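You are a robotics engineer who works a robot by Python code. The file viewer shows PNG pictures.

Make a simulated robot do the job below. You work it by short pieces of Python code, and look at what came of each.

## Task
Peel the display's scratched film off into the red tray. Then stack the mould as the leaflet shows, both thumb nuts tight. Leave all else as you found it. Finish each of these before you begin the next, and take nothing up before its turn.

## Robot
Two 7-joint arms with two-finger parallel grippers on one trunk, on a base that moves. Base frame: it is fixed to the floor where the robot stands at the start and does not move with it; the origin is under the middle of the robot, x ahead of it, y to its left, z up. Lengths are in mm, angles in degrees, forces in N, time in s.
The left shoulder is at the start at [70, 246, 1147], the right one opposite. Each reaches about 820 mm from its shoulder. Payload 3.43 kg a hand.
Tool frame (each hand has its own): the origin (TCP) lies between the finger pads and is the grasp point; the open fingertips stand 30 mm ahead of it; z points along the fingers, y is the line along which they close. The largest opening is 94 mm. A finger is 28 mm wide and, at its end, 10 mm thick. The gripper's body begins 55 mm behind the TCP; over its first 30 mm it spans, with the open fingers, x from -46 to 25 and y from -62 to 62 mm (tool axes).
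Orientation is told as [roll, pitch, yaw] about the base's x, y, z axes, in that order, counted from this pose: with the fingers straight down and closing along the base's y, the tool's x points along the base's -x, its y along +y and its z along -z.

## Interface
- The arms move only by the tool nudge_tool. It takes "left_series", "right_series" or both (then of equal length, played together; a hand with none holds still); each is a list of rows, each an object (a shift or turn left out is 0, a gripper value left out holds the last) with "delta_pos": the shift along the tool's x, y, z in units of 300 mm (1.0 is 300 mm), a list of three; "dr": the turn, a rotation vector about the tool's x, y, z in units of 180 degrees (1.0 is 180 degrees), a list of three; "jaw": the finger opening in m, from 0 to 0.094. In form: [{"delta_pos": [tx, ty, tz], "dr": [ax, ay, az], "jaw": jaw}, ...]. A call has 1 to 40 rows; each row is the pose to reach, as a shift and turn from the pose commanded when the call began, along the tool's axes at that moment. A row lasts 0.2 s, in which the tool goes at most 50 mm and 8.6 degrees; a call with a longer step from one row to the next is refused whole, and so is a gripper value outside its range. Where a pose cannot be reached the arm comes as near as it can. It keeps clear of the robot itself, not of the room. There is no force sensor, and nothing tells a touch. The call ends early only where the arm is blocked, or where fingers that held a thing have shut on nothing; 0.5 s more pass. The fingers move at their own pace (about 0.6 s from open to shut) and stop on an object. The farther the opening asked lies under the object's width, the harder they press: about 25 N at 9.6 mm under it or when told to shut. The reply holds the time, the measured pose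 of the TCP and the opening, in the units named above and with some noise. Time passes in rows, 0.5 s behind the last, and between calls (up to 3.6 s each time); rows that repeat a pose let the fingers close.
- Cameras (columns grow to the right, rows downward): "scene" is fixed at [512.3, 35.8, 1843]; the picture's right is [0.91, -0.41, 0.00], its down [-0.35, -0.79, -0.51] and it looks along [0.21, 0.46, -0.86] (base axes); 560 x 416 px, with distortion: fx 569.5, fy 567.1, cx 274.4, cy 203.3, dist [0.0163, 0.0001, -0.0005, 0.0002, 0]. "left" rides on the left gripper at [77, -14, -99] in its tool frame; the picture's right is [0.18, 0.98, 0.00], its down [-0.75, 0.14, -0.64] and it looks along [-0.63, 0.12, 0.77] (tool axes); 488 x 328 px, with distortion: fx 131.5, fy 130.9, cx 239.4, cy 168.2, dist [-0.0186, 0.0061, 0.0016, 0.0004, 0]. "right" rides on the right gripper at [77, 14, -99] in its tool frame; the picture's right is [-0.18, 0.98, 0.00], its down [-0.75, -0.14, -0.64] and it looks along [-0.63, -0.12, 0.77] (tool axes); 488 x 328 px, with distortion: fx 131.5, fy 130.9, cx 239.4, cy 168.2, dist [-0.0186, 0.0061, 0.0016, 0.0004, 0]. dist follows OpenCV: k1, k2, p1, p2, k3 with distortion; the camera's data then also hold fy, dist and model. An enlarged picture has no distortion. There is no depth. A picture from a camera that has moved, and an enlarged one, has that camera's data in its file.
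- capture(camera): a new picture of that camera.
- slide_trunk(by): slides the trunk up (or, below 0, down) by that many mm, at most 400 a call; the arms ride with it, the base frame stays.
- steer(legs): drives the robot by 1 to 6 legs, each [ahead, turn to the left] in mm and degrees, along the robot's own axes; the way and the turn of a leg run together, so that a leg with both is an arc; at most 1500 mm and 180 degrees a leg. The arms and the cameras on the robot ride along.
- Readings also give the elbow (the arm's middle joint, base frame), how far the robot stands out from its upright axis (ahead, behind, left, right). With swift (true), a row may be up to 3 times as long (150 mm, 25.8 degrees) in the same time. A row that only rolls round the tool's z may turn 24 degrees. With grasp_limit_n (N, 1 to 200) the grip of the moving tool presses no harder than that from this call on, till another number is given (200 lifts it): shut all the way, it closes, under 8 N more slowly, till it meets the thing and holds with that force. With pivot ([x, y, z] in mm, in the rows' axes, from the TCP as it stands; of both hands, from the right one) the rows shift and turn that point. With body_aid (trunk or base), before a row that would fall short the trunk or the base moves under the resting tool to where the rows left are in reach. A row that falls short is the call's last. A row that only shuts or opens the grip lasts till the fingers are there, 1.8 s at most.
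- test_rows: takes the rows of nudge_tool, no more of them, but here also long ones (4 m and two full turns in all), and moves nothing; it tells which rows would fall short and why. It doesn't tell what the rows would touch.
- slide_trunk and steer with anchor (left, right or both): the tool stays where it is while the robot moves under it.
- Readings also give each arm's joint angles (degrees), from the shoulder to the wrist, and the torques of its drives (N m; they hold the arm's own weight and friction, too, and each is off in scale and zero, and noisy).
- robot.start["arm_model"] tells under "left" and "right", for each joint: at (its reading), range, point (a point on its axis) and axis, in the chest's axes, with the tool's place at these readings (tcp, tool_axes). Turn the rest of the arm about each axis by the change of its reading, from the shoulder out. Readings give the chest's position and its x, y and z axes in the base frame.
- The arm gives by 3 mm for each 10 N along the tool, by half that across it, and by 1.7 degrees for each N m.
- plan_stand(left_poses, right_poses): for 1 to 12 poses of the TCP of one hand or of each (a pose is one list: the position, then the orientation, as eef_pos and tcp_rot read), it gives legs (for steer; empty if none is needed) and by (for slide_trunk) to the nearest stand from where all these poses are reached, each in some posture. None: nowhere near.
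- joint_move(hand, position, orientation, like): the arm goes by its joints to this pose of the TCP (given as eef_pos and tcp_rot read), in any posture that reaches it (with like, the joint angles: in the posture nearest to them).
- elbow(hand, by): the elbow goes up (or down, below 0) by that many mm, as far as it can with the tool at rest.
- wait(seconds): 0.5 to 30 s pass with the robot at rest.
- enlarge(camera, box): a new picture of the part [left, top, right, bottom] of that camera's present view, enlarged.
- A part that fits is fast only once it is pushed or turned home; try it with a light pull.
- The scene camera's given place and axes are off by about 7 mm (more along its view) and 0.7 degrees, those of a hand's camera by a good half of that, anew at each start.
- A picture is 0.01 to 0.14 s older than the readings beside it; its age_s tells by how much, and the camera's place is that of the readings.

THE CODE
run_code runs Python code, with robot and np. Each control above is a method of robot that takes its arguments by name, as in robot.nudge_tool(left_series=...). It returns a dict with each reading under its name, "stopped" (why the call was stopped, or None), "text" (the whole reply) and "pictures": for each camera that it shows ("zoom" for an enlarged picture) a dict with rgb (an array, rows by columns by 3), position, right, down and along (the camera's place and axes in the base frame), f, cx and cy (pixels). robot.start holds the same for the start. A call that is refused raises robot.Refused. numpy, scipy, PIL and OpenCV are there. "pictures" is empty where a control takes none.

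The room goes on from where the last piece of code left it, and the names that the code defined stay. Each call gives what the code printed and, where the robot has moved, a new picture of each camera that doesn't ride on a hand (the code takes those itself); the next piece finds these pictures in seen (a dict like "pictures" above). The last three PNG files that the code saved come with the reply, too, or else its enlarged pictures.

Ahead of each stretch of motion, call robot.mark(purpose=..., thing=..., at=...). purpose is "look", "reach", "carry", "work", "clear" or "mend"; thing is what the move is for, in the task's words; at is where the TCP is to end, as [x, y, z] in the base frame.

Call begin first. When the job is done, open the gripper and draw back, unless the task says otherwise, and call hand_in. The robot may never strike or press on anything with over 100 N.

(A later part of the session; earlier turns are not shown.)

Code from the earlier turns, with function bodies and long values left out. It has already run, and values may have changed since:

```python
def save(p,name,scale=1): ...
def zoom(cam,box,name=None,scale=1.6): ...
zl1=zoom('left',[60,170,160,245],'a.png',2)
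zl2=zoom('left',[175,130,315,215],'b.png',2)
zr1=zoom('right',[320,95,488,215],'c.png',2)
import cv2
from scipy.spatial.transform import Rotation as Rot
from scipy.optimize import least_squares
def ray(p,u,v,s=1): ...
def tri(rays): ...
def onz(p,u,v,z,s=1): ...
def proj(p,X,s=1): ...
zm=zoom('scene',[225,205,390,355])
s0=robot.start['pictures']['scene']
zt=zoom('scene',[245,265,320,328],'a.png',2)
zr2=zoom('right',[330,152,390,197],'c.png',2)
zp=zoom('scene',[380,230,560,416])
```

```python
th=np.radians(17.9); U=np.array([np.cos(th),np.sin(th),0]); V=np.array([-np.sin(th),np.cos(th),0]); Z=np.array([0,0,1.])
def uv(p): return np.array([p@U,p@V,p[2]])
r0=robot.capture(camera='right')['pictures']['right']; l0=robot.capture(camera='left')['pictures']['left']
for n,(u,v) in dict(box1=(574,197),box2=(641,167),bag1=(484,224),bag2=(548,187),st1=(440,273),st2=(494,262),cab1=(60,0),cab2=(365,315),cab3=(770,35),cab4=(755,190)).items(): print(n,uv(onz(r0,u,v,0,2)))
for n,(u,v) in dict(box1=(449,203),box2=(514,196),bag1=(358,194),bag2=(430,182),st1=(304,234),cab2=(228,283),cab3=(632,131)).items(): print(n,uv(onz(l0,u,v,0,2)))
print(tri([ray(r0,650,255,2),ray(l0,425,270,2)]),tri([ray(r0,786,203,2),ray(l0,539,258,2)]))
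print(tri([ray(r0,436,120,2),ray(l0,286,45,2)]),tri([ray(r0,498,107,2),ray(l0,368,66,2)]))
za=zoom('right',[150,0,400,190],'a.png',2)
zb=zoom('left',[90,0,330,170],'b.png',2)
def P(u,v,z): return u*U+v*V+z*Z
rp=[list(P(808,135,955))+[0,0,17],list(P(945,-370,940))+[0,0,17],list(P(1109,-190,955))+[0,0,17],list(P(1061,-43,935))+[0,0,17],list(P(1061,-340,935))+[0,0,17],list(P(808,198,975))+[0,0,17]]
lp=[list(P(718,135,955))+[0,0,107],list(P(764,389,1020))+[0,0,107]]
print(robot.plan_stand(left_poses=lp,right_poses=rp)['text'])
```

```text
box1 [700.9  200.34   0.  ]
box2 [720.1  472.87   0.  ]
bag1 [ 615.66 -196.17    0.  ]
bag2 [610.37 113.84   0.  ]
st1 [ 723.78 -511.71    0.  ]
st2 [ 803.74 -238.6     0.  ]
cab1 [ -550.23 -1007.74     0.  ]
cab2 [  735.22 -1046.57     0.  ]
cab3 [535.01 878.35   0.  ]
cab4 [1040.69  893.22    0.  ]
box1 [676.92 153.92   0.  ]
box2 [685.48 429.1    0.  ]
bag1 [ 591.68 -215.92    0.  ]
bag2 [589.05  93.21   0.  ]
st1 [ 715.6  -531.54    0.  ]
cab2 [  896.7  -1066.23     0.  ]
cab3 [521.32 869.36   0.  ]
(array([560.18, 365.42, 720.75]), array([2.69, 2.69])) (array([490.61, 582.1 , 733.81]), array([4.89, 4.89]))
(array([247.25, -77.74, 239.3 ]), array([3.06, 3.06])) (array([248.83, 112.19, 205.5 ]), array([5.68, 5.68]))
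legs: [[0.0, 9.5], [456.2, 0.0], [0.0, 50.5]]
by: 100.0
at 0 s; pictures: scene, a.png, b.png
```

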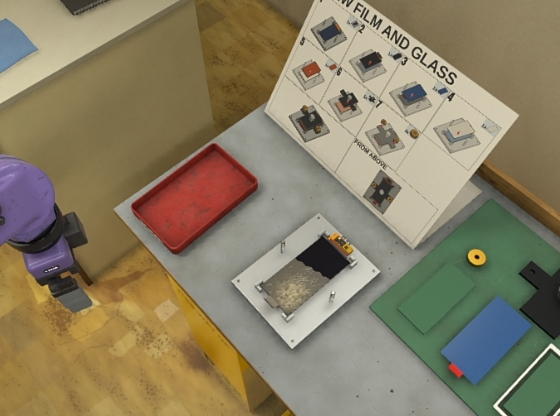

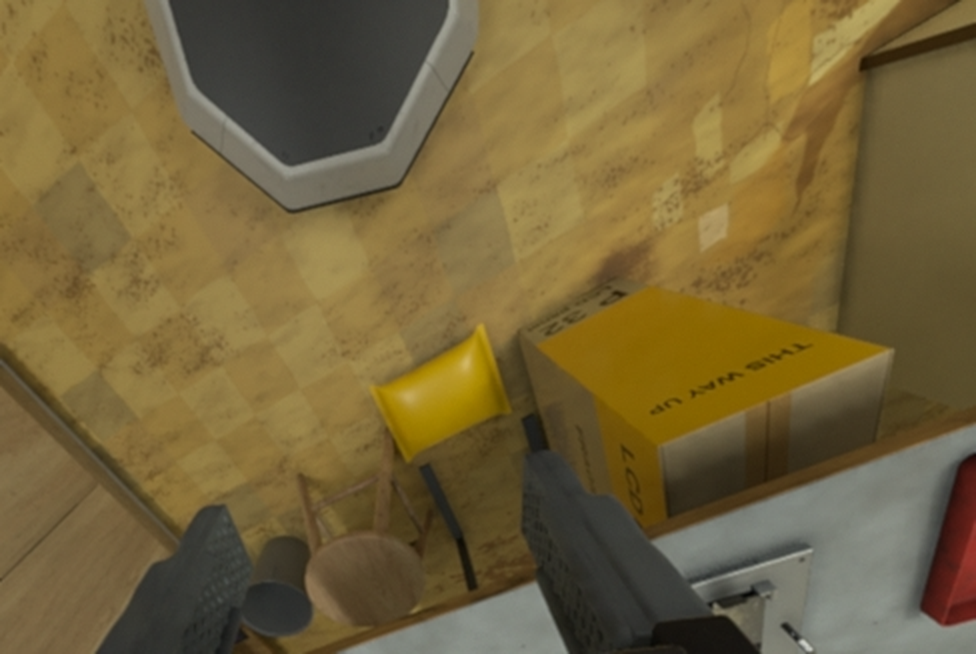

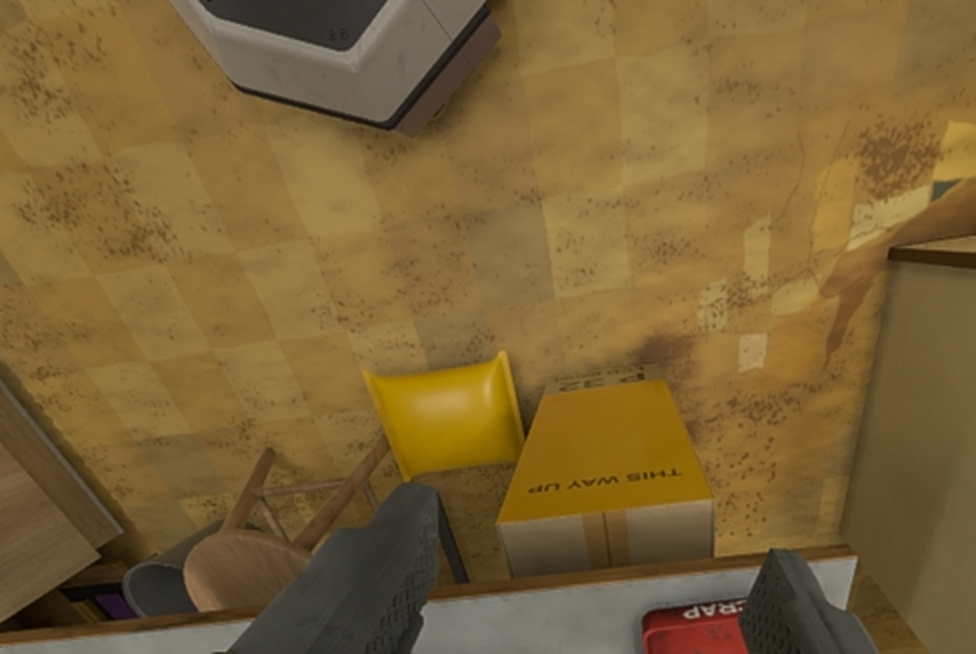

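```python
for a,b in [((371,387),(363,370)),((484,324),(504,351)),((408,461),(404,483)),((537,346),(545,394)),((648,286),(664,378)),((662,445),(499,523)),((893,350),(711,499)),((301,474),(270,449))]:
    x,e=tri([ray(za,*a,2),ray(zb,*b,2)]); print(uv(x),e)
for a,b in [((289,211),(234,88)),((401,184),(390,130)),((472,52),(488,6))]:
    x,e=tri([ray(za,*a,2),ray(zb,*b,2)]); print(x,e)
zc=zoom('right',[225,80,305,145],'a.png',2)
zd=zoom('left',[160,75,250,140],'b.png',2)
```

```text
[ 572.95 -187.89   98.73] [7.04 7.04]
[574.88 103.85 106.56] [5.55 5.55]
[ 800.23 -192.49   98.58] [1.53 1.53]
[642.39 179.45 201.74] [7.77 7.77]
[643.16 403.08 199.65] [6.07 6.07]
[644.82 176.77 730.02] [4.76 4.76]
[642.08 398.94 740.57] [4.56 4.56]
[ 703.53 -491.82   51.21] [5.42 5.42]
[247.42 -89.84 209.95] [3.52 3.52]
[249.22 115.47 208.3 ] [2.99 2.99]
[114.35 246.45 200.26] [5.83 5.83]
at 0 s; pictures: a.png, b.png
```

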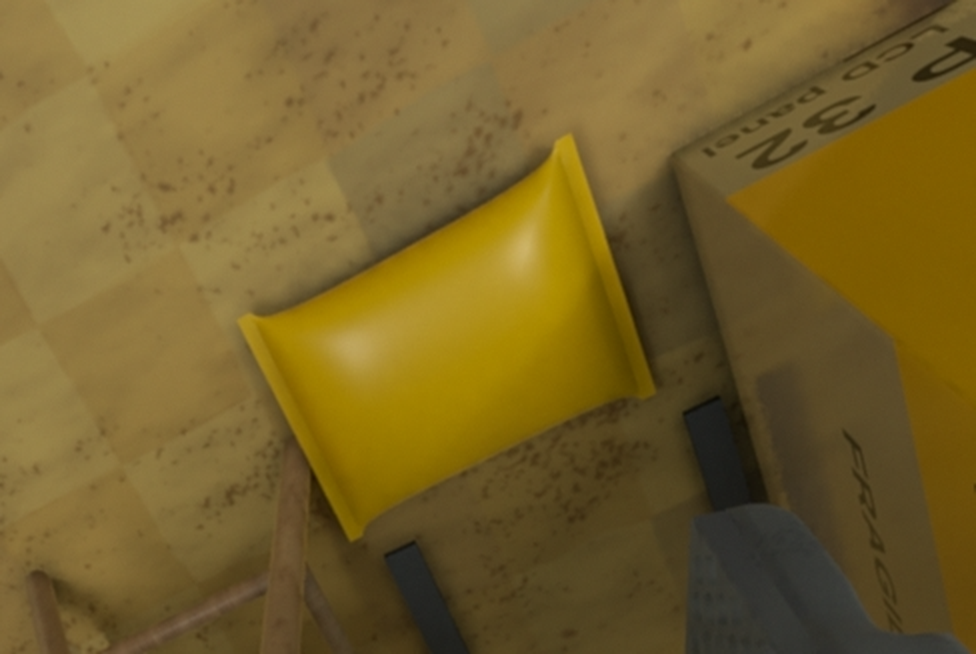

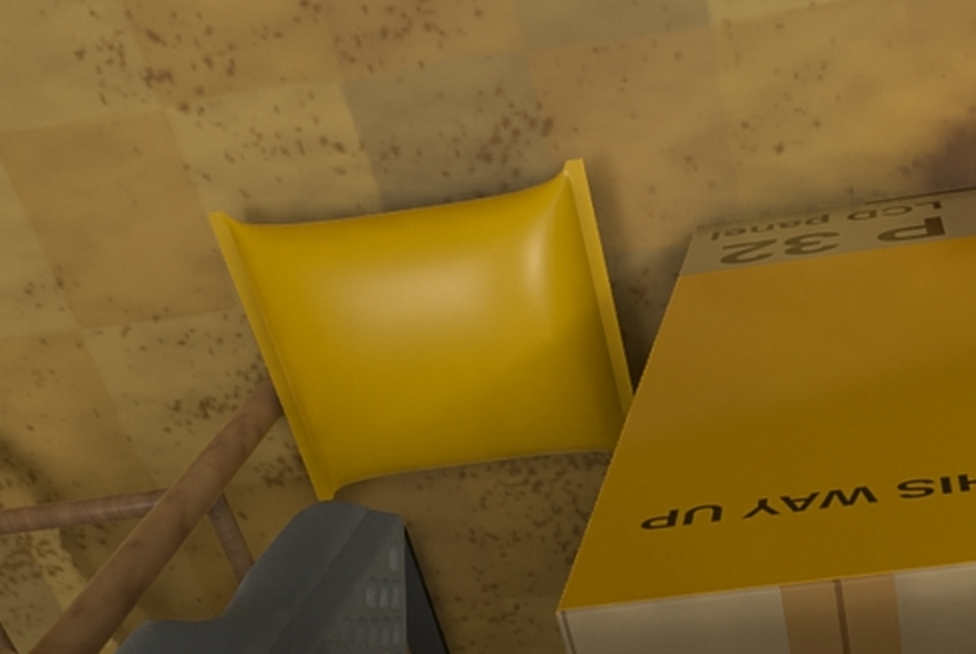

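```python
AM=robot.start['arm_model']
R0=np.diag([-1.,1,-1])
def rpy2R(r): return Rot.from_euler('xyz',r,degrees=True).as_matrix()@R0
def R2rpy(R): return Rot.from_matrix(R@R0.T).as_euler('xyz',degrees=True)
def fk(h,q,full=False):
    m=AM[h]; R=np.eye(3); t=np.zeros(3); pts=[];axs=[]
    for i in range(7):
        p=np.array(m['point'][i]);a=np.array(m['axis'][i]);a=a/np.linalg.norm(a)
        pts.append(R@p+t);axs.append(R@a)
        Ri=Rot.from_rotvec(a*np.radians(q[i]-m['at'][i])).as_matrix()
        t=t+R@(p-Ri@p);R=R@Ri
    out=(R@np.array(m['tcp'])+t,R@np.array(m['tool_axes']).T)
    return out+(np.array(pts),np.array(axs)) if full else out
for e in (2,10,20,30,40,50,60):
    q=list(AM['right']['at']);q[3]=e; _,_,pts,_=fk('right',q,True); print(e,np.linalg.norm(pts[5]-pts[1]))
r=robot.capture(camera='scene'); print(r.keys()); print(r['text'])
print(robot.test_rows(right_series=[{'delta_pos':[-1,0,0]}])['text'])
for d in (1.05,1.1,1.15): print(robot.test_rows(right_series=[{'delta_pos':[-d,-0.9,0.69]}])['text'])
```

```text
2 625.0269089363306
10 626.8892488593009
20 624.944532983038
30 618.2681785811933
40 606.9118054270982
50 590.963301564134
60 570.5462893578127
dict_keys(['stopped', 'text', 'taken', 'pictures'])
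taken
right hand would fall short: row 1 (row 1: joint 7 at its end (1 is at the shoulder); short by 97.0 mm and 1.0 degrees; no clear posture reaches the last pose from here; it does with the base 200.0 mm ahead and 0.0 to the left; with body_aid the robot looks for a place from which the rows are in reach)
right hand would fall short: row 1 (row 1: joint 7 at its end (1 is at the shoulder); short by 92.0 mm and 0.0 degrees; another posture of the arm reaches the last pose; with body_aid the robot looks for a place from which the rows are in reach)
right hand would fall short: row 1 (row 1: joint 7 at its end (1 is at the shoulder); short by 109.0 mm and 0.0 degrees; another posture of the arm reaches the last pose; with body_aid the robot looks for a place from which the rows are in reach)
right hand would fall short: row 1 (row 1: joint 7 at its end (1 is at the shoulder); short by 124.0 mm and 0.0 degrees; no clear posture reaches the last pose from here; it does with the base 100.0 mm ahead and 0.0 to the left; it does with the tool turned by [0.0, -15.0, 0.0] degrees about the base axes; with body_aid the robot looks for a place from which the rows are in reach)
at 0 s; pictures: scene
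```

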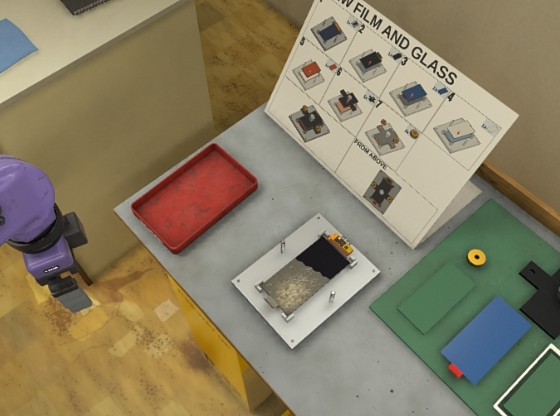

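```python
def chestT(u0,v0,h,z=1146.3):
    return P(u0,v0,z),Rot.from_euler('z',17.9+h,degrees=True).as_matrix()
def ik(h,p,R,ch,q0,w=0.002,mid=0.0):
    cp,cR=ch; pl=cR.T@(p-cp); Rl=cR.T@R
    rg=np.array(AM[h]['range']); q0=np.clip(q0,rg[:,0]+1,rg[:,1]-1); c=rg.mean(1); hw=(rg[:,1]-rg[:,0])/2
    def f(q):
        t,Rr=fk(h,q); return np.r_[t-pl,200*Rot.from_matrix(Rr@Rl.T).as_rotvec(),w*(q-q0),mid*((q-c)/hw)**4]
    s=least_squares(f,q0,bounds=(rg[:,0],rg[:,1]),max_nfev=60)
    return s.x,np.linalg.norm(s.fun[:6])
qR=np.array(AM['right']['at']);qL=np.array(AM['left']['at'])
import time;t0=time.time()
for hh,zc_ in ((50,1146),(50,1200),(35,1146)):
  ch=chestT(284,-62,hh,zc_); print('h',hh,zc_)
  for n,p in dict(mould=P(808,135,955),pad=P(945,-370,940),knob=P(1110,-190,955),nut2=P(1061,-340,935)).items():
    for yaw,q0 in ((-163,[100,40,60,50,88,100,-40]),(17,[100,40,60,50,-30,-100,0])):
        q,e=ik('right',p,rpy2R([0,0,yaw]),ch,np.array(q0,float),mid=0.5); print(n,yaw,q.round(0),round(e,1))
print(time.time()-t0)
```

```text
h 50 1146
mould -163 [111.  60.  65. 107.  69.  97.  66.] 0.0
mould 17 [144.  33.  18. 107. -32. -62.  98.] 0.0
pad -163 [115. 128.  80.  93.  31. 126. -28.] 0.0
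pad 17 [ 103.  127.   83.   93.  -59. -116.   56.] 0.0
knob -163 [116.  77.  53.  49.  71. 102. -11.] 0.0
knob 17 [ 118.   76.   49.   49.  -45. -101.   52.] 0.0
nut2 -163 [108. 100.  73.  60.  52. 109. -24.] 0.0
nut2 17 [ 101.  100.   78.   60.  -57. -107.   45.] 0.0
h 50 1200
mould -163 [104.  60.  64. 106.  67.  90.  69.] 0.0
mould 17 [132.  42.  27. 107. -48. -64. 108.] 0.0
pad -163 [109. 127.  73.  92.  44. 108. -18.] 0.0
pad 17 [ 84. 124.  81.  92. -60. -90.  45.] 0.0
knob -163 [105.  76.  55.  48.  79.  93.  -8.] 0.0
knob 17 [111.  74.  45.  48. -42. -91.  46.] 0.0
nut2 -163 [106.  99.  64.  58.  65.  96. -19.] 0.0
nut2 17 [104.  99.  65.  58. -57. -95.  39.] 0.0
h 35 1146
mould -163 [107.  33.  67.  90.  77.  92.  61.] 0.0
mould 17 [123.  23.  44.  90. -35. -75. 102.] 0.0
pad -163 [116. 102.  67.  90.  48. 112. -13.] 0.0
pad 17 [ 115.  102.   67.   90.  -58. -112.   61.] 0.0
knob -163 [ 94.  37.  54.  11.  90. 105. -25.] 1.1
knob 17 [  96.   35.   33.   11.   -4. -103.   39.] 1.1
nut2 -163 [110.  71.  53.  50.  77.  97. -18.] 0.0
nut2 17 [113.  70.  49.  50. -42. -96.  41.] 0.0
2.1666669845581055
at 0 s; pictures: none, as the robot has not moved
```

```python
for z in (0,50,100,150): print(z,onz(zb,412,136,z,2),onz(zb,501,36,z,2),onz(zb,412,136,z,2)[:2].sum()/2**.5)
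zblue=zoom('scene',[425,325,500,395],'a.png',2)
zgl=zoom('scene',[480,335,560,416],'b.png',2)
zh=zoom('scene',[0,195,130,320],'c.png',2)
```

```text
0 [235.19  87.21   0.  ] [ 96.45 231.91   0.  ] 227.97099689416788
50 [237.95 101.32  50.  ] [104.9  240.08  50.  ] 239.89733949216716
100 [240.7  115.43 100.  ] [113.35 248.25 100.  ] 251.82368209016641
150 [243.45 129.54 150.  ] [121.79 256.43 150.  ] 263.7500246881657
at 0 s; pictures: a.png, b.png, c.png
```

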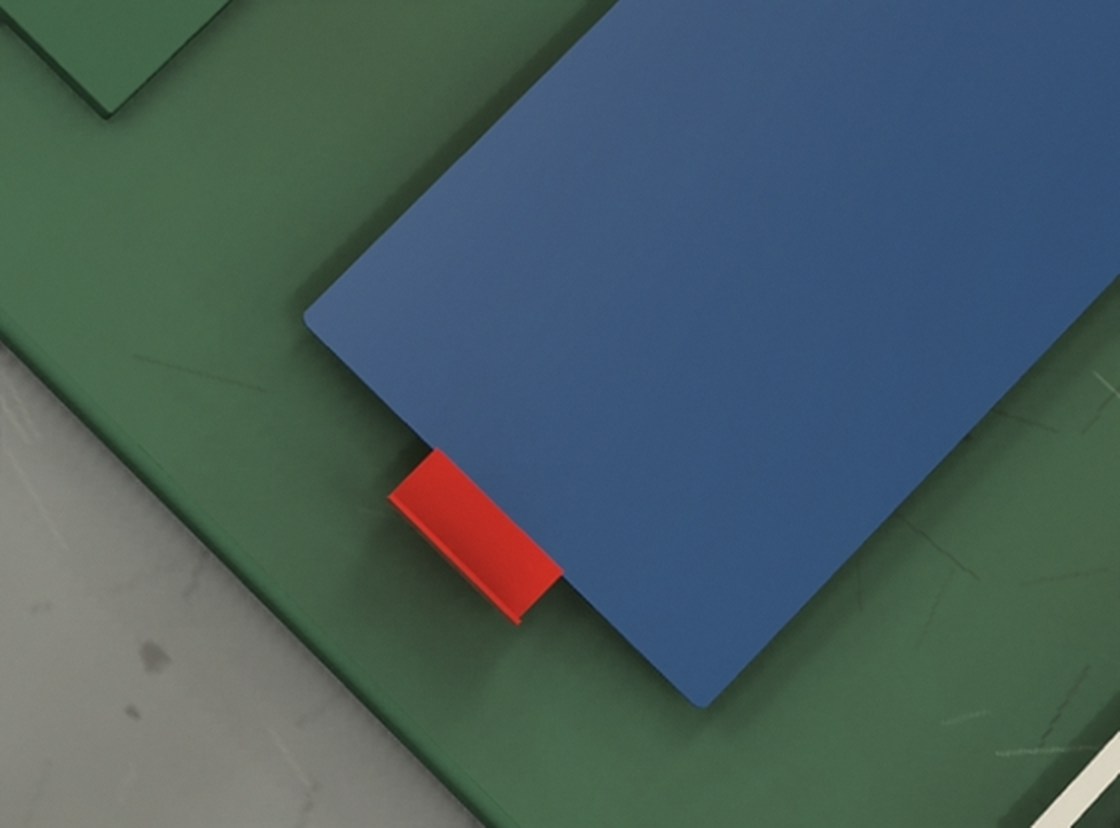

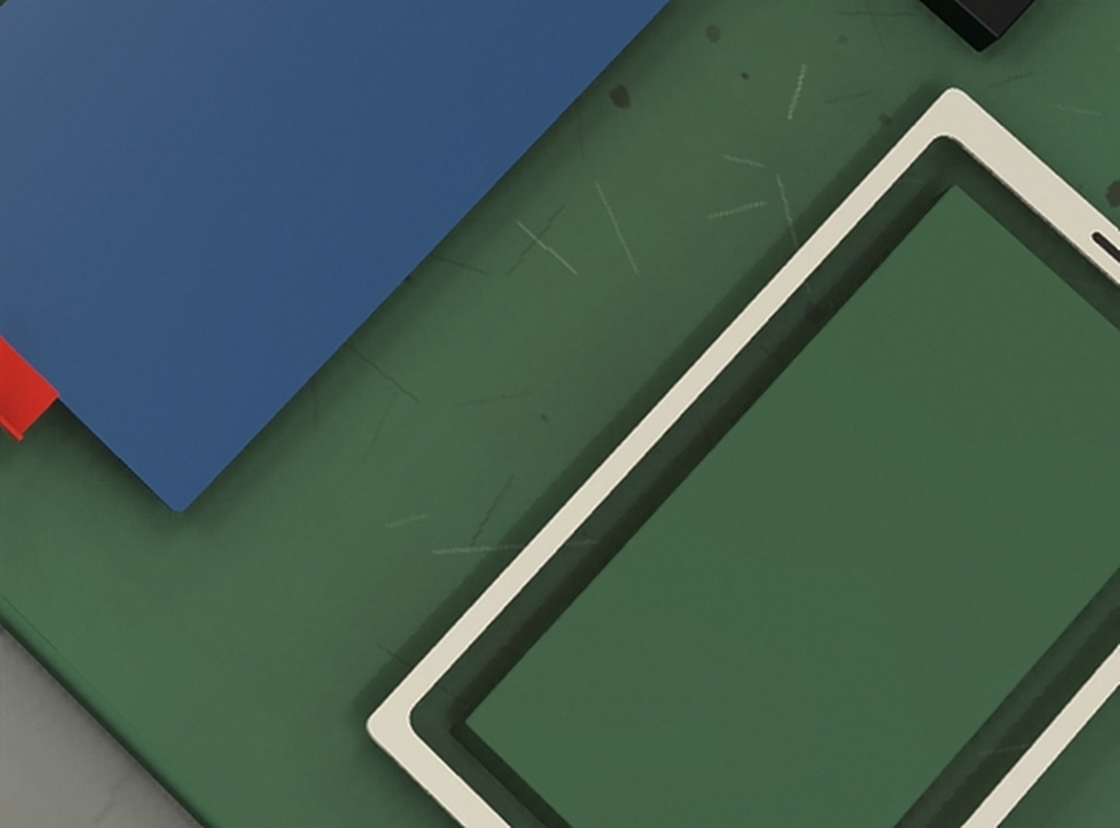

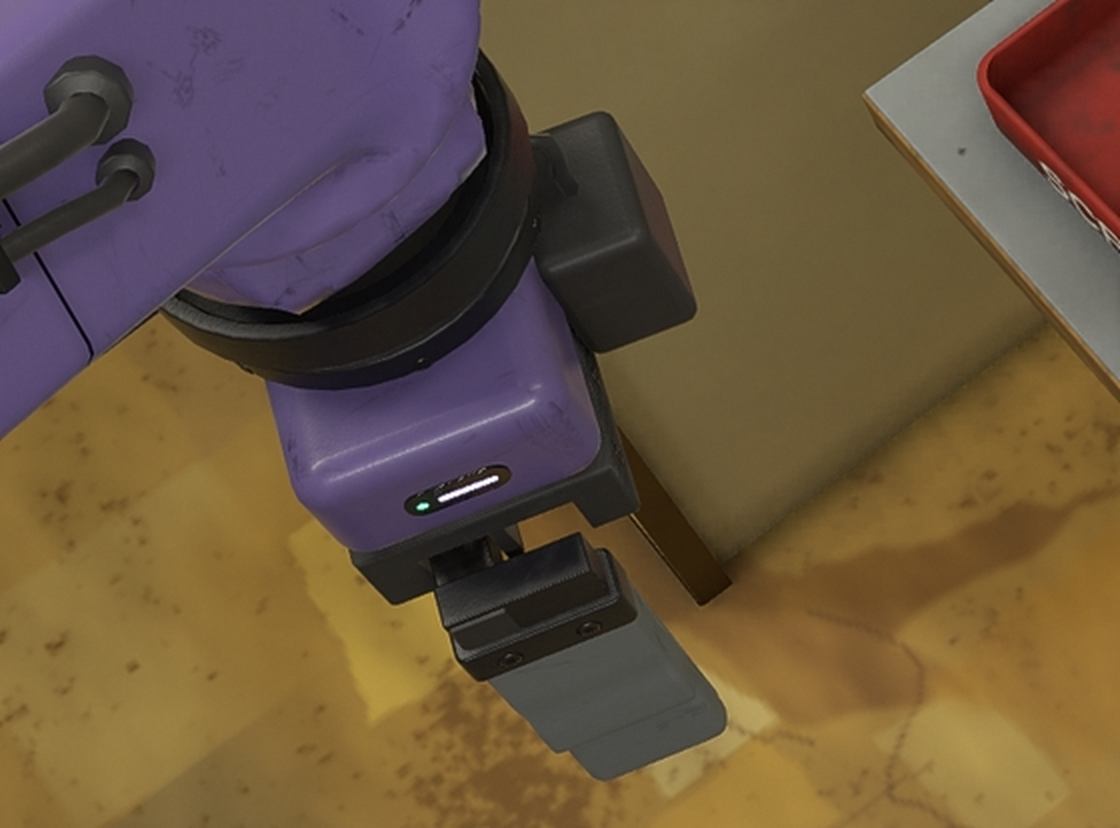

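```python
LOG=[]
def show(r):
    print('t',r['time'],'stopped',r['stopped'])
    for h in ('left','right'): print(h,r[h+'_eef_pos'],r[h+'_tcp_rot'],r[h+'_gripper_width'],'q',r[h+'_joint angles'],'tq',r[h+'_joint torques'])
    print('base',r['robot x, y, heading'],'chest',r['chest position'])
robot.mark(purpose='reach',thing="the display's scratched film",at=[632,348,958])
r=robot.steer(legs=[[234,0],[62,62.5]]); LOG.append(r); print(r['text'])
print(uv(np.array(r['chest position'])))
r1=robot.capture(camera='right')['pictures']['right']; save(r1,'a.png',2)
l1=robot.capture(camera='left')['pictures']['left']; save(l1,'b.png',2)
```

```text
time: 4.7
left_eef_pos: [60.2, 572.1, 1120.1]
left_tcp_rot: [0.0, 0.0, 63.0]
left_gripper_width: 94.3
left_joint angles: [166.3, -9.1, -41.8, 111.1, 39.2, -77.3, -25.8]
left_joint torques: [6.66, -3.31, -1.78, -7.66, -0.03, 0.04, 0.0]
left_elbow: [164.6, 273.7, 1424.5]
right_eef_pos: [415.8, 365.1, 1162.0]
right_tcp_rot: [0.1, 0.1, 63.1]
right_gripper_width: 94.0
right_joint angles: [126.1, 15.0, 89.6, 98.9, 88.2, 114.2, -132.9]
right_joint torques: [12.03, 3.9, 6.72, -4.04, -0.07, -0.18, -0.01]
right_elbow: [686.5, 172.3, 1315.2]
trunk travel left (down, up): [-727.0, 113.0]
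robot x, y, heading: [286.2, 29.4, 62.9]
stands out: [435.0, 272.0, 509.0, 346.0]
chest position: [287.1, 32.0, 1146.2]
chest axes: [[0.4518, 0.8921, -0.0001], [-0.8921, 0.4518, 0.0004], [0.0004, -0.0001, 1.0]]
[ 283.04  -57.79 1146.2 ]
at 5 s; pictures: scene, a.png, b.png
```

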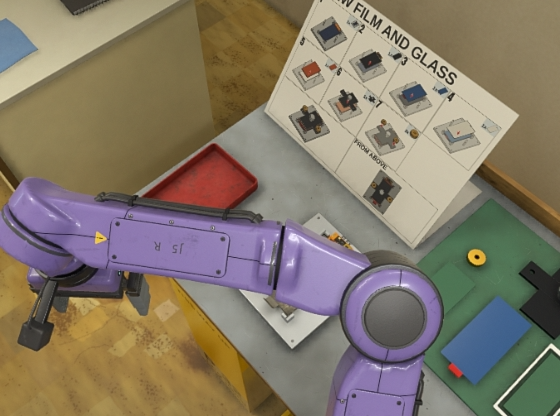

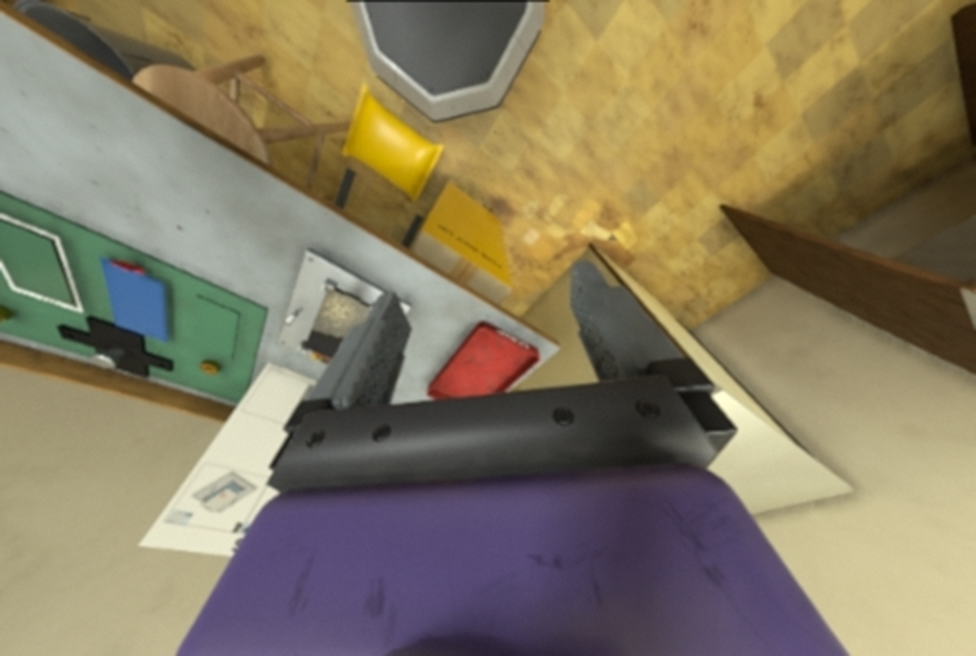

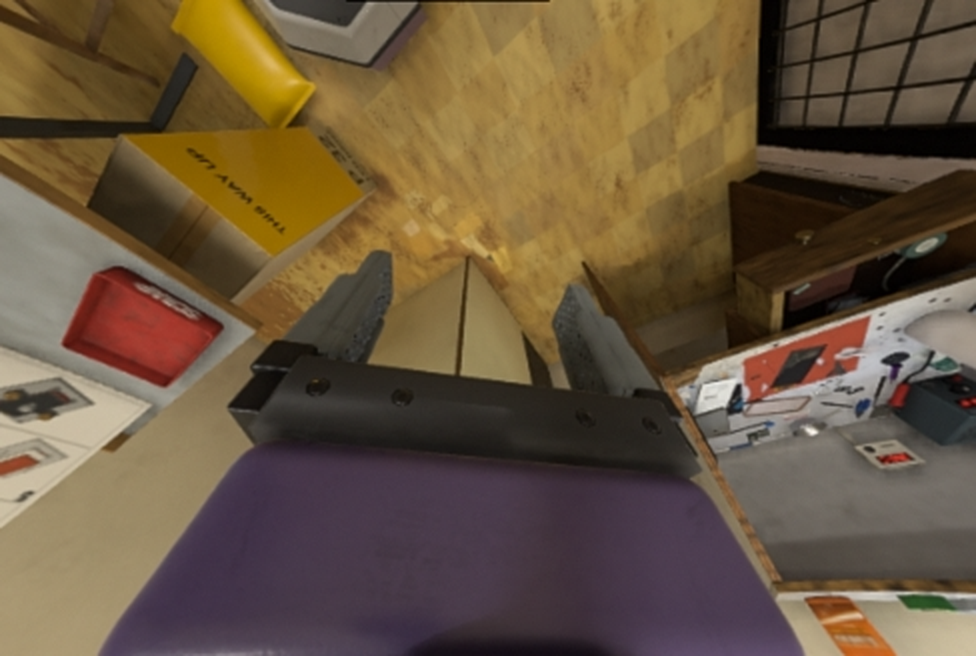

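```python
zr3=zoom('right',[125,115,215,190],'a.png',2)
zr4=zoom('right',[0,95,135,205],'b.png',2)
zs_h2=zoom('scene',[10,250,170,360],'c.png',2); RD1=r
from scipy.spatial.transform import Slerp
from scipy.interpolate import PchipInterpolator
CMD={}
def sync(r,hs=('left','right')):
    for h in hs: CMD[h]=[np.array(r[h+'_eef_pos'],float),rpy2R(r[h+'_tcp_rot'])]
sync(r)
CH=(np.array(r['chest position']),np.array(r['chest axes']).T)
def rows(h,poses,jaws=None):
    p0,Rc=CMD[h]; out=[]
    for i,(p,R) in enumerate(poses):
        d={'delta_pos':[float(x) for x in Rc.T@(p-p0)/300],'dr':[float(x) for x in Rot.from_matrix(Rc.T@R).as_rotvec()/np.pi]}
        if jaws is not None and jaws[i] is not None: d['jaw']=float(jaws[i])/1000
        out.append(d)
    return out
def ease(n,k=0.6):
    s=np.arange(1,n+1)/n; return (1-k)*s+k*(3*s**2-2*s**3)
def line(h,p1,R1=None,n=None,step=35,astep=6.3,start=None,k=0.6):
    p0,Ra=start if start is not None else CMD[h]
    if R1 is None: R1=Ra
    rv=Rot.from_matrix(R1@Ra.T).as_rotvec()
    if n is None: n=int(max(1,np.ceil(np.linalg.norm(p1-p0)/step),np.ceil(np.degrees(np.linalg.norm(rv))/astep)))
    return [(p0+(p1-p0)*s,Rot.from_rotvec(rv*s).as_matrix()@Ra) for s in ease(n,k)]
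def steps(h,poses):
    ps=[CMD[h]]+list(poses)
    return max(np.linalg.norm(a[0]-b[0]) for a,b in zip(ps,ps[1:])),max(np.degrees(Rot.from_matrix(a[1].T@b[1]).magnitude()) for a,b in zip(ps,ps[1:]))
def go(left=None,right=None,lj=None,rj=None,test=False,quiet=False,**kw):
    a={}
    for h,ps,j in (('left',left,lj),('right',right,rj)):
        if ps is not None:
            if j is not None and np.isscalar(j): j=[j]*len(ps)
            a[h+'_series']=rows(h,ps,j)
    if test:
        print(robot.test_rows(**a)['text']); return
    r=robot.nudge_tool(**a,**kw); LOG.append(r)
    for h,ps in (('left',left),('right',right)):
        if ps is not None:
            CMD[h]=[np.array(ps[-1][0]),np.array(ps[-1][1])]
            if not quiet: print(h,'meas-cmd',np.array(r[h+'_eef_pos'])-CMD[h][0],np.degrees(Rot.from_matrix(rpy2R(r[h+'_tcp_rot'])@CMD[h][1].T).as_rotvec()))
    if not quiet: show(r)
    if r['stopped']: print('STOPPED',r['text'])
    return r
def Rax(ax,deg): return Rot.from_rotvec(np.array(ax,float)*np.radians(deg)).as_matrix()
MY=16.6; MA=Rax(Z,MY)@[1,0,0]; MB=Rax(Z,MY)@[0,1,0]; MC=np.array([727.8,377,924.5])
def M(a,b,z): return MC+a*MA+b*MB+z*Z
def toM(p): return np.array([(p-MC)@MA,(p-MC)@MB,(p-MC)[2]])
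for u,v in [(494,291),(580,343),(631,371),(682,413),(646,170),(793,320),(302,443),(452,607)]: print(toM(onz(zm,u,v,924.5,2)))
print(toM(np.array([636.84, 361.53, 941.13])),toM(np.array([643.02, 339.97, 941.16])),toM(np.array([642.74, 363.29, 925.08])))
def simpath(h,poses,q):
    q=np.array(q,float)
    for i,(p,R) in enumerate(poses):
        q,e=ik(h,p,R,CH,q,w=0.02,mid=0.3)
        if i%4==3 or i==len(poses)-1 or e>1: print(i,q.round(0),round(e,1),'elbow',uv(CH[0]+CH[1]@fk(h,q,True)[2][3]).round(0))
    return q
n=34; S=ease(n,0.4)
pR0=CMD['right'][0]; pL0=CMD['left'][0]
RH=Rax(MA,45)@rpy2R([0,0,MY-180]); print(RH[:,2]@MB)
pRe=M(42,-12,0)-RH[:,2]*30+Z*85-MB*25
RL=Rax(MB,-20)@rpy2R([0,0,MY-90]); print(RL[:,2]@MA)
pLe=M(-87,0,4)-RL[:,2]*(30+90)
def ss(s,a,b): 
    x=np.clip((s-a)/(b-a),0,1); return 3*x*x-2*x**3
pathR=[(pR0+(pRe-pR0)*np.array([1-(1-s)**1.6,1-(1-s)**1.6,ss(s,0.2,1)]),Rax(MA,45*ss(s,0.25,1))@rpy2R([0,0,63.1+(MY-180-63.1)*s])) for s in S]
pathL=[(pL0+(pLe-pL0)*np.array([s,s**1.7,ss(s,0.4,1)]),Rax(MB,-20*ss(s,0.3,1))@rpy2R([0,0,63+(MY-90-63)*s])) for s in S]
print(steps('right',pathR),steps('left',pathL))
simpath('right',pathR,r['right_joint angles']); simpath('left',pathL,r['left_joint angles'])
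go(left=pathL,right=pathR,test=True)
```

```text
[ 5.11 34.66  0.  ]
[13.67  3.11  0.  ]
[ 19.34 -14.62   0.  ]
[ 21.66 -35.62   0.  ]
[72.25 34.45 -0.  ]
[ 70.75 -35.71   0.  ]
[-75.5   35.13   0.  ]
[-75.44 -35.74   0.  ]
[-91.59  11.16  16.63] [-91.83 -11.27  16.66] [-85.43  11.16   0.58]
0.7071067811865475
0.34202014332566866
(np.float64(16.477057678629926), np.float64(8.52310633415229)) (np.float64(22.13257679762536), np.float64(4.9917566400891715))
3 [ 127.   23.   87.  103.   87.  115. -119.] 0.0 elbow [ 727.  -85. 1311.]
7 [ 128.   32.   84.  106.   85.  117. -101.] 0.0 elbow [ 746. -126. 1304.]
11 [128.  42.  81. 108.  81. 118. -80.] 0.0 elbow [ 762. -169. 1287.]
15 [124.  55.  80. 114.  77. 111. -52.] 0.0 elbow [ 776. -225. 1248.]
19 [118.  70.  82. 120.  75.  96. -22.] 0.0 elbow [ 773. -287. 1200.]
23 [112.  83.  81. 122.  79.  79.   6.] 0.0 elbow [ 753. -336. 1166.]
27 [108.  89.  79. 122.  84.  65.  28.] 0.0 elbow [ 735. -362. 1150.]
31 [107.  92.  77. 121.  88.  59.  47.] 0.0 elbow [ 728. -371. 1145.]
33 [107.  92.  77. 121.  89.  58.  56.] 0.0 elbow [ 728. -372. 1145.]
3 [168. -13. -35. 112.  41. -78. -31.] 0.0 elbow [ 249.  192. 1421.]
7 [170. -17. -27. 113.  43. -78. -39.] 0.0 elbow [ 260.  169. 1419.]
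10 [170. -23. -22. 113.  50. -81. -47.] 2.0 elbow [ 283.  145. 1408.]
11 [170. -23. -19. 112.  51. -82. -48.] 6.0 elbow [ 284.  145. 1408.]
12 [170. -23. -16. 110.  51. -83. -50.] 9.9 elbow [ 285.  144. 1407.]
13 [170. -23. -14. 109.  52. -84. -51.] 13.7 elbow [ 286.  143. 1406.]
14 [170. -23. -11. 108.  52. -84. -53.] 17.2 elbow [ 287.  142. 1406.]
15 [170. -23.  -8. 107.  52. -83. -55.] 20.3 elbow [ 288.  142. 1405.]
16 [170. -23.  -5. 106.  53. -82. -58.] 22.9 elbow [ 289.  141. 1405.]
17 [170. -23.  -2. 106.  53. -80. -60.] 24.9 elbow [ 290.  140. 1404.]
19 [168.   9.  25. 113.   5. -63. -36.] 0.0 elbow [ 194.  249. 1423.]
23 [160.   7.  37. 112.  -6. -51. -43.] 0.0 elbow [ 231.  260. 1412.]
27 [154.  -0.  46. 107. -15. -45. -47.] 0.0 elbow [ 276.  254. 1397.]
31 [148.  -7.  52. 100. -22. -45. -50.] 0.0 elbow [ 315.  241. 1379.]
33 [146. -10.  55.  96. -24. -47. -51.] 0.0 elbow [ 331.  237. 1369.]
left hand would fall short: row 10, 11, 12, 13, 14, 15, 16, 17, 18, 19, 20, 21, 22, 23, 24, 25, 26, 27, 28, 29, 30, 31, 32, 33, 34 (row 10: the arm would meet the robot's body; short by 14.0 mm and 4.0 degrees; no clear posture reaches the last pose from here; it does with the base 100.0 mm ahead and 0.0 to the left; it does with the tool turned by [25.0, -15.0, 7.0] degrees about the base axes; with body_aid the robot looks for a place from which the rows are in reach)
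right hand would fall short: row 26, 27, 28, 29, 30, 31, 32, 33, 34 (row 26: joint 7 at its end (1 is at the shoulder); short by 5.0 mm and 172.0 degrees; another posture of the arm reaches the last pose; with body_aid the robot looks for a place from which the rows are in reach)
at 5 s; pictures: scene, a.png, b.png, c.png
```

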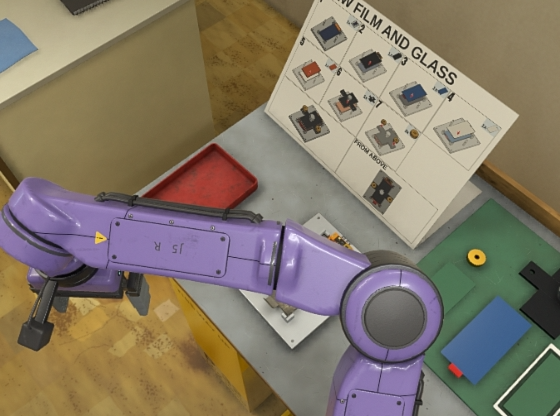

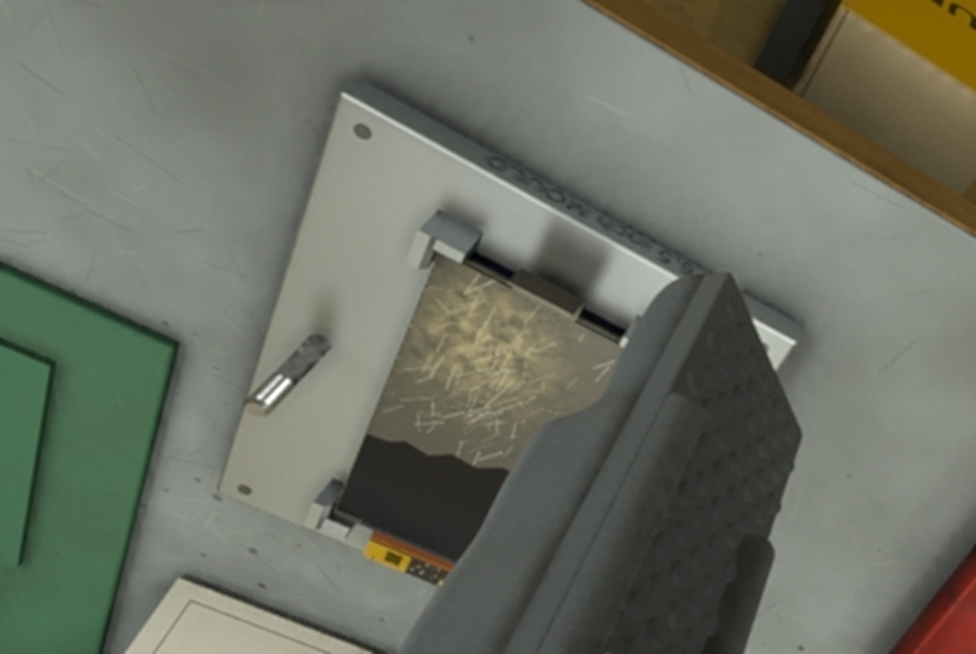

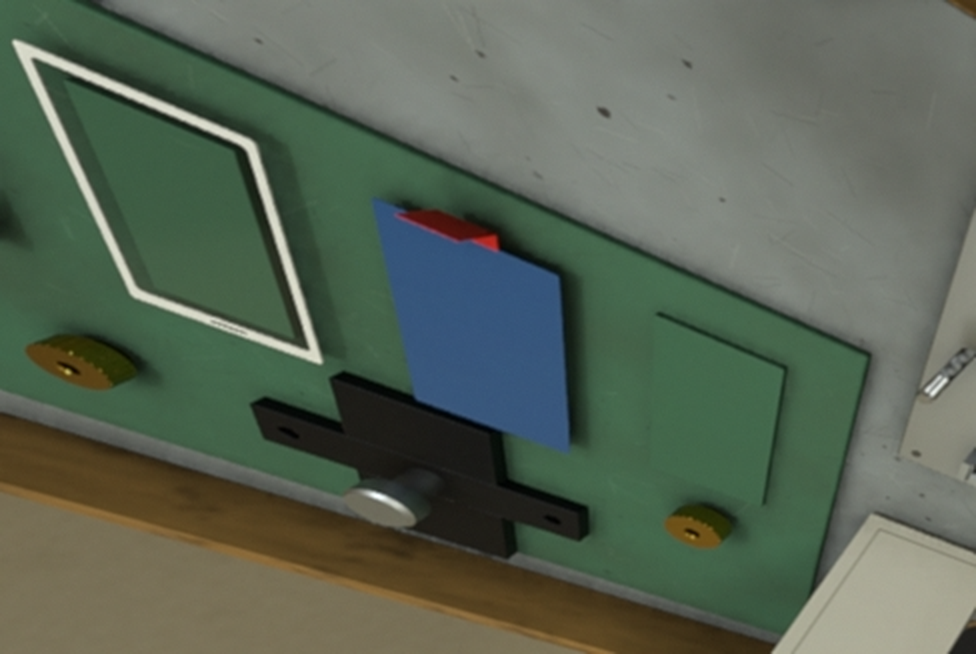

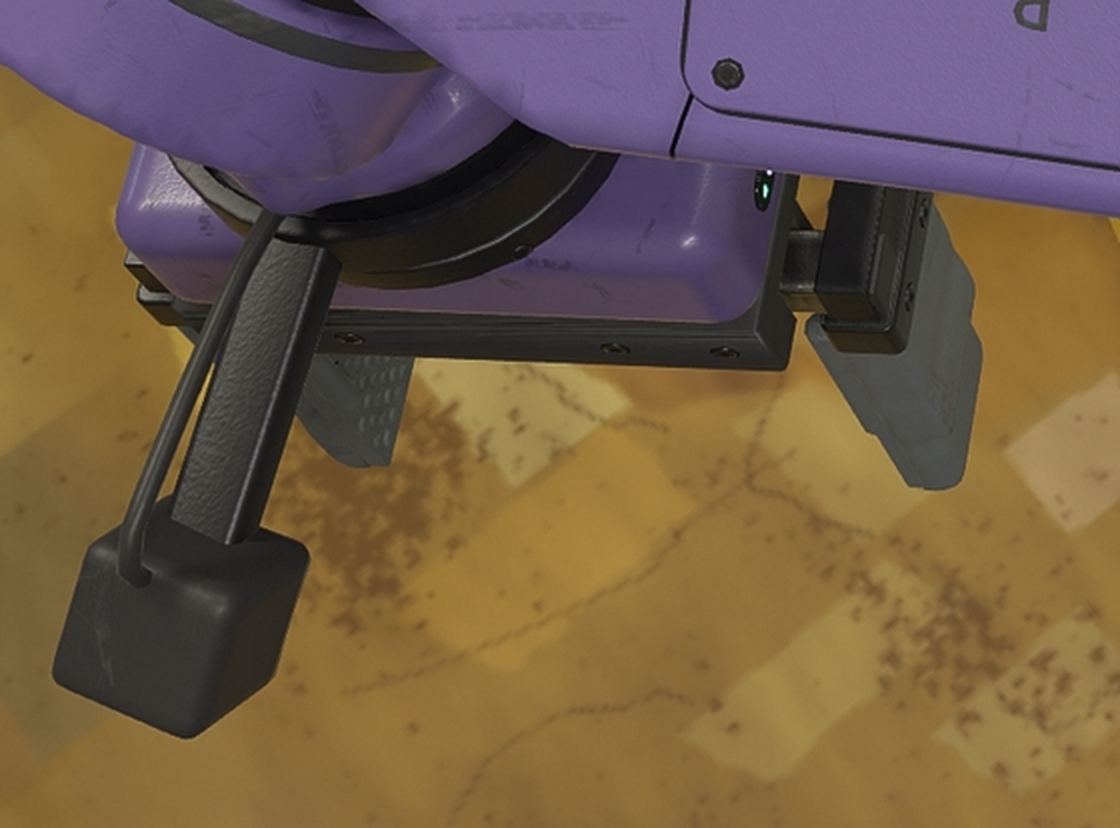

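```python
def pose6(p,R): return [float(x) for x in p]+[float(x) for x in R2rpy(R)]
def Lpose(a,b,z,lean=20,side=0,yaw=-90):
    R=Rax(MB,-lean)@Rax(MA,-side)@rpy2R([0,0,MY+yaw]); return M(a,b,z)-R[:,2]*30,R
for side in (0,10,20):
  for nm,ps in dict(grasp=[Lpose(-87,0,4,20,side)],grasp10=[Lpose(-87,0,4,10,side)],pre=[Lpose(-118,0,88,20,side)],end=[Lpose(22,0,125,20,side)]).items():
    print(side,nm,robot.plan_stand(left_poses=[pose6(*x) for x in ps])['text'].replace('\n',' '))
print(robot.plan_stand(left_poses=[pose6(*Lpose(0,250,110,20,10))])['text'])
print(robot.plan_stand(left_poses=[pose6(*x) for x in (Lpose(-87,0,4),Lpose(22,0,125),Lpose(0,250,110))],right_poses=[pose6(pRe,RH)])['text'])
```

```text
0 grasp legs: [] by: 100.0
0 grasp10 legs: [[0.0, -90.0], [75.0, 0.0], [0.0, 90.0]] by: 0.0
0 pre legs: [[75.0, 0.0]] by: 0.0
0 end legs: [[0.0, -90.0], [75.0, 0.0], [0.0, 75.0]] by: 0.0
10 grasp legs: [] by: 0.0
10 grasp10 legs: [[0.0, -90.0], [75.0, 0.0], [0.0, 90.0]] by: 0.0
10 pre legs: [] by: 100.0
10 end legs: [[0.0, -45.0], [106.1, 0.0], [0.0, 45.0]] by: 100.0
20 grasp legs: [] by: 0.0
20 grasp10 legs: [[0.0, -90.0], [75.0, 0.0], [0.0, 90.0]] by: 0.0
20 pre legs: [] by: 0.0
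20 end legs: [[0.0, -45.0], [106.1, 0.0], [0.0, 45.0]] by: 100.0
legs: [[150.0, 0.0]]
by: 100.0
legs: [[75.0, 0.0], [0.0, -15.0]]
by: 100.0
at 5 s; pictures: scene
```

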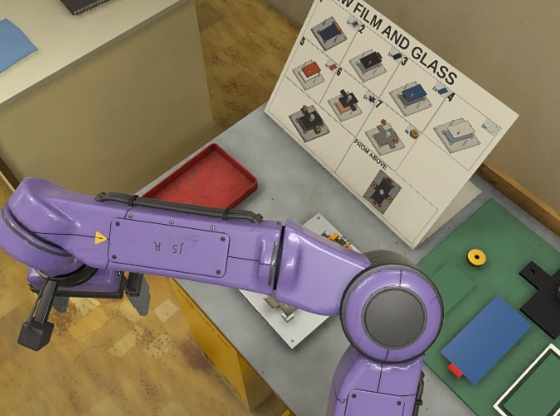

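```python
r=robot.steer(legs=[[0,-25]]); LOG.append(r); show(r); sync(r); RD2=r
CH=(np.array(r['chest position']),np.array(r['chest axes']).T); print(uv(CH[0]))
r2=robot.capture(camera='right')['pictures']['right']; save(r2,'a.png',2)
l2=robot.capture(camera='left')['pictures']['left']; save(l2,'b.png',2)
print(robot.plan_stand(left_poses=[pose6(*x) for x in (Lpose(-118,0,88),Lpose(-87,0,4),Lpose(22,0,125,10),Lpose(0,250,110,10))],right_poses=[pose6(pRe,RH),pose6(M(42,-12,0)-RH[:,2]*30,RH)])['text'])
```

```text
t 6.7 stopped None
left [310.3, 617.7, 1119.3] [0.0, 0.0, 38.3] 94.3 q [166.4, -9.1, -41.8, 111.2, 39.1, -77.3, -25.7] tq [6.91, -2.73, -1.61, -7.44, 0.0, 0.02, -0.02]
right [544.6, 279.6, 1162.6] [0.1, 0.0, 38.2] 94.0 q [126.0, 15.0, 89.6, 98.9, 88.2, 114.2, -132.9] tq [12.46, 3.53, 6.42, -3.97, -0.04, -0.13, -0.03]
base [290.0, 33.4, 38.1] chest [287.0, 31.6, 1146.2]
[ 282.82  -58.14 1146.2 ]
legs: [[75.0, 0.0]]
by: 100.0
at 7 s; pictures: scene, a.png, b.png
```

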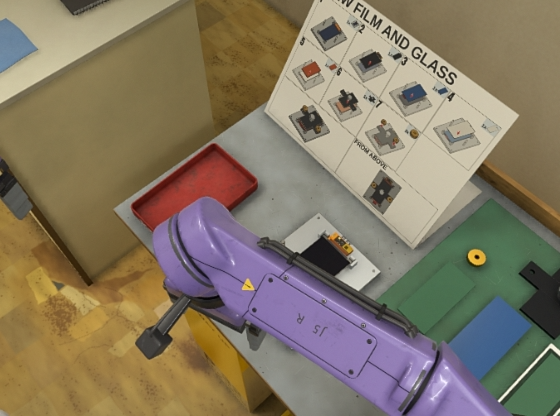

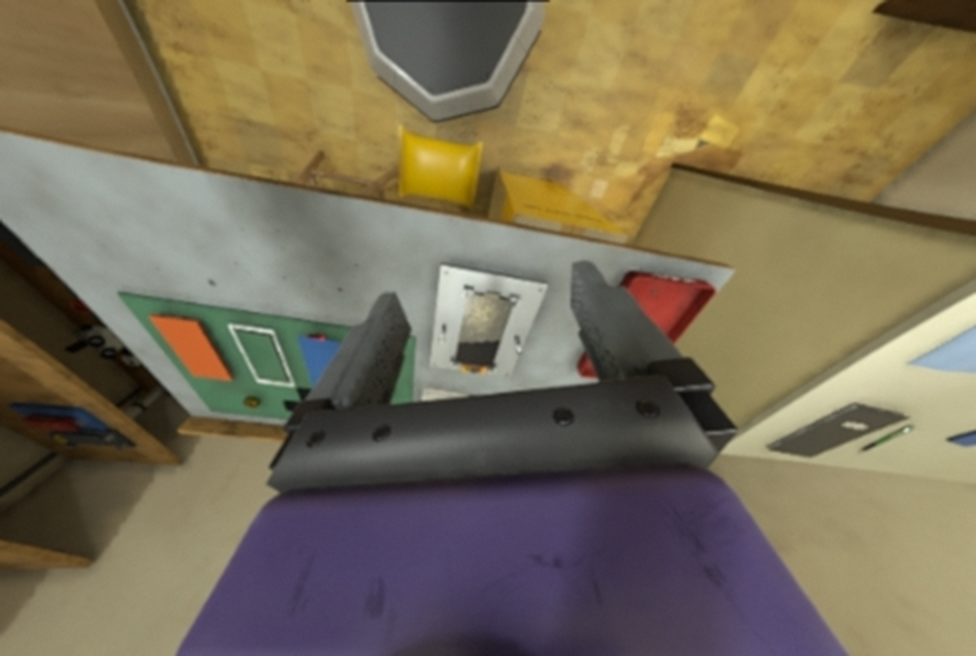

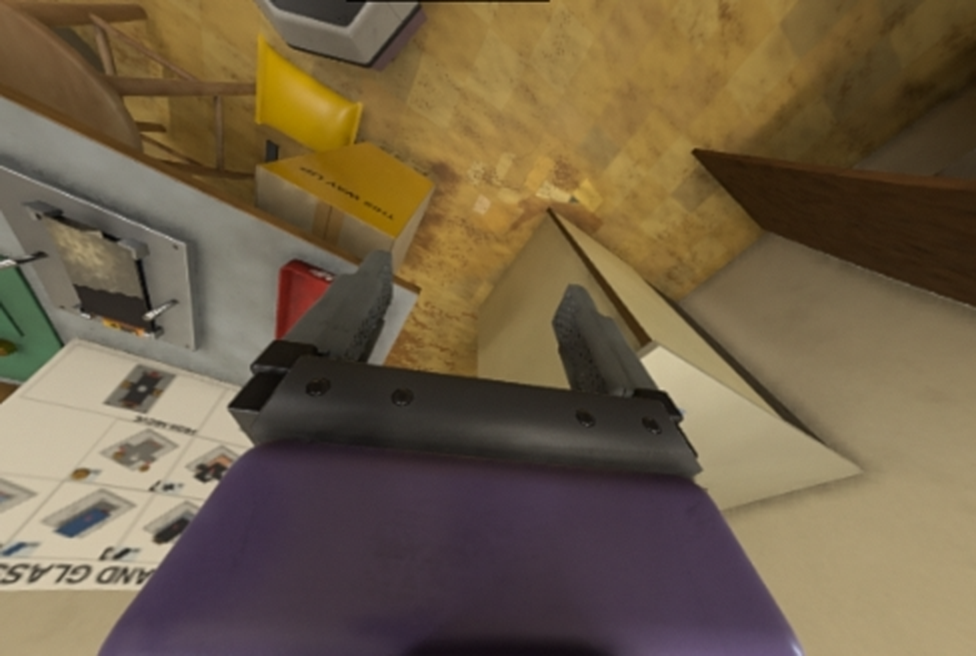

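```python
zr5=zoom('right',[198,128,290,192],'a.png',2)
zr6=zoom('right',[58,140,178,220],'b.png',2)
zl3=zoom('left',[0,80,130,185],'c.png',2)
for nm,x in dict(pre=Lpose(-118,0,88),g=Lpose(-87,0,4),end10=Lpose(22,0,125,10),end20=Lpose(22,0,125,20),tray10=Lpose(0,250,110,10),tray20=Lpose(0,250,110,20),trayrel=Lpose(-90,250,20,20)).items():
    print(nm,robot.plan_stand(left_poses=[pose6(*x)])['text'].replace('\n',' '))
for x in [pose6(pRe,RH),pose6(M(42,-12,0)-RH[:,2]*30,RH)]: print(robot.plan_stand(right_poses=[x])['text'].replace('\n',' '))
def rows(h,poses,jaws=None):
    p0,Rc=CMD[h]; out=[]; prev=np.zeros(3)
    for i,(p,R) in enumerate(poses):
        rv=Rot.from_matrix(Rc.T@R).as_rotvec(); a=np.linalg.norm(rv)
        if a>1e-6:
            alt=rv/a*(a-2*np.pi)
            if np.linalg.norm(alt-prev)<np.linalg.norm(rv-prev): rv=alt
        prev=rv
        d={'delta_pos':[float(x) for x in Rc.T@(p-p0)/300],'dr':[float(x) for x in rv/np.pi]}
        if jaws is not None and jaws[i] is not None: d['jaw']=float(jaws[i])/1000
        out.append(d)
    return out
n=32; S=ease(n,0.4)
pR0=CMD['right'][0]; pL0=CMD['left'][0]
pathR=[(pR0+(pRe-pR0)*np.array([1-(1-s)**1.6,s,ss(s,0.1,1)]),Rax(MA,45*ss(s,0.1,1))@rpy2R([0,0,38.2+(MY-180-38.2)*s])) for s in S]
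pathL=[(pL0+(pLe-pL0)*np.array([1-(1-s)**1.3,s**1.7,ss(s,0.2,1)]),Rax(MB,-20*ss(s,0.2,1))@rpy2R([0,0,38.3+(MY-90-38.3)*s])) for s in S]
print(steps('right',pathR),steps('left',pathL))
go(left=pathL,right=pathR,test=True)
hold=(M(42,-12,0)-RH[:,2]*30,RH)
go(left=pathL+[Lpose(-87,0,4),Lpose(-40,0,65),Lpose(22,0,125,20),Lpose(22,0,160,20),Lpose(0,250,150,20),Lpose(-90,250,20,20)],right=pathR+[hold]*6,test=True)
```

```text
pre legs: [[-75.0, 0.0]] by: 0.0
g legs: [] by: 100.0
end10 legs: [[75.0, 0.0]] by: 0.0
end20 legs: [] by: 100.0
tray10 legs: [[75.0, 0.0]] by: 0.0
tray20 legs: [[75.0, 0.0]] by: 0.0
trayrel legs: [] by: 0.0
legs: [] by: 0.0
legs: [] by: 0.0
(np.float64(12.870741459370315), np.float64(8.05497260647366)) (np.float64(17.130446648215035), np.float64(4.397103572398447))
left hand would fall short: row 19, 20, 21, 22, 23, 24, 25, 26, 27, 28, 29, 30, 31, 32 (row 19: the arm would meet the robot's body; short by 12.0 mm and 3.0 degrees; the last pose is in reach with the trunk moved by -400.0 mm; with body_aid the robot looks for a place from which the rows are in reach)
left hand would fall short: row 19, 20, 21, 22, 23, 24, 25, 26, 27, 28, 29, 30, 31, 32, 33, 34, 35, 36 (row 19: the arm would meet the robot's body; short by 12.0 mm and 3.0 degrees; another posture of the arm reaches the last pose; with body_aid the robot looks for a place from which the rows are in reach)
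at 7 s; pictures: scene, a.png, b.png, c.png
```

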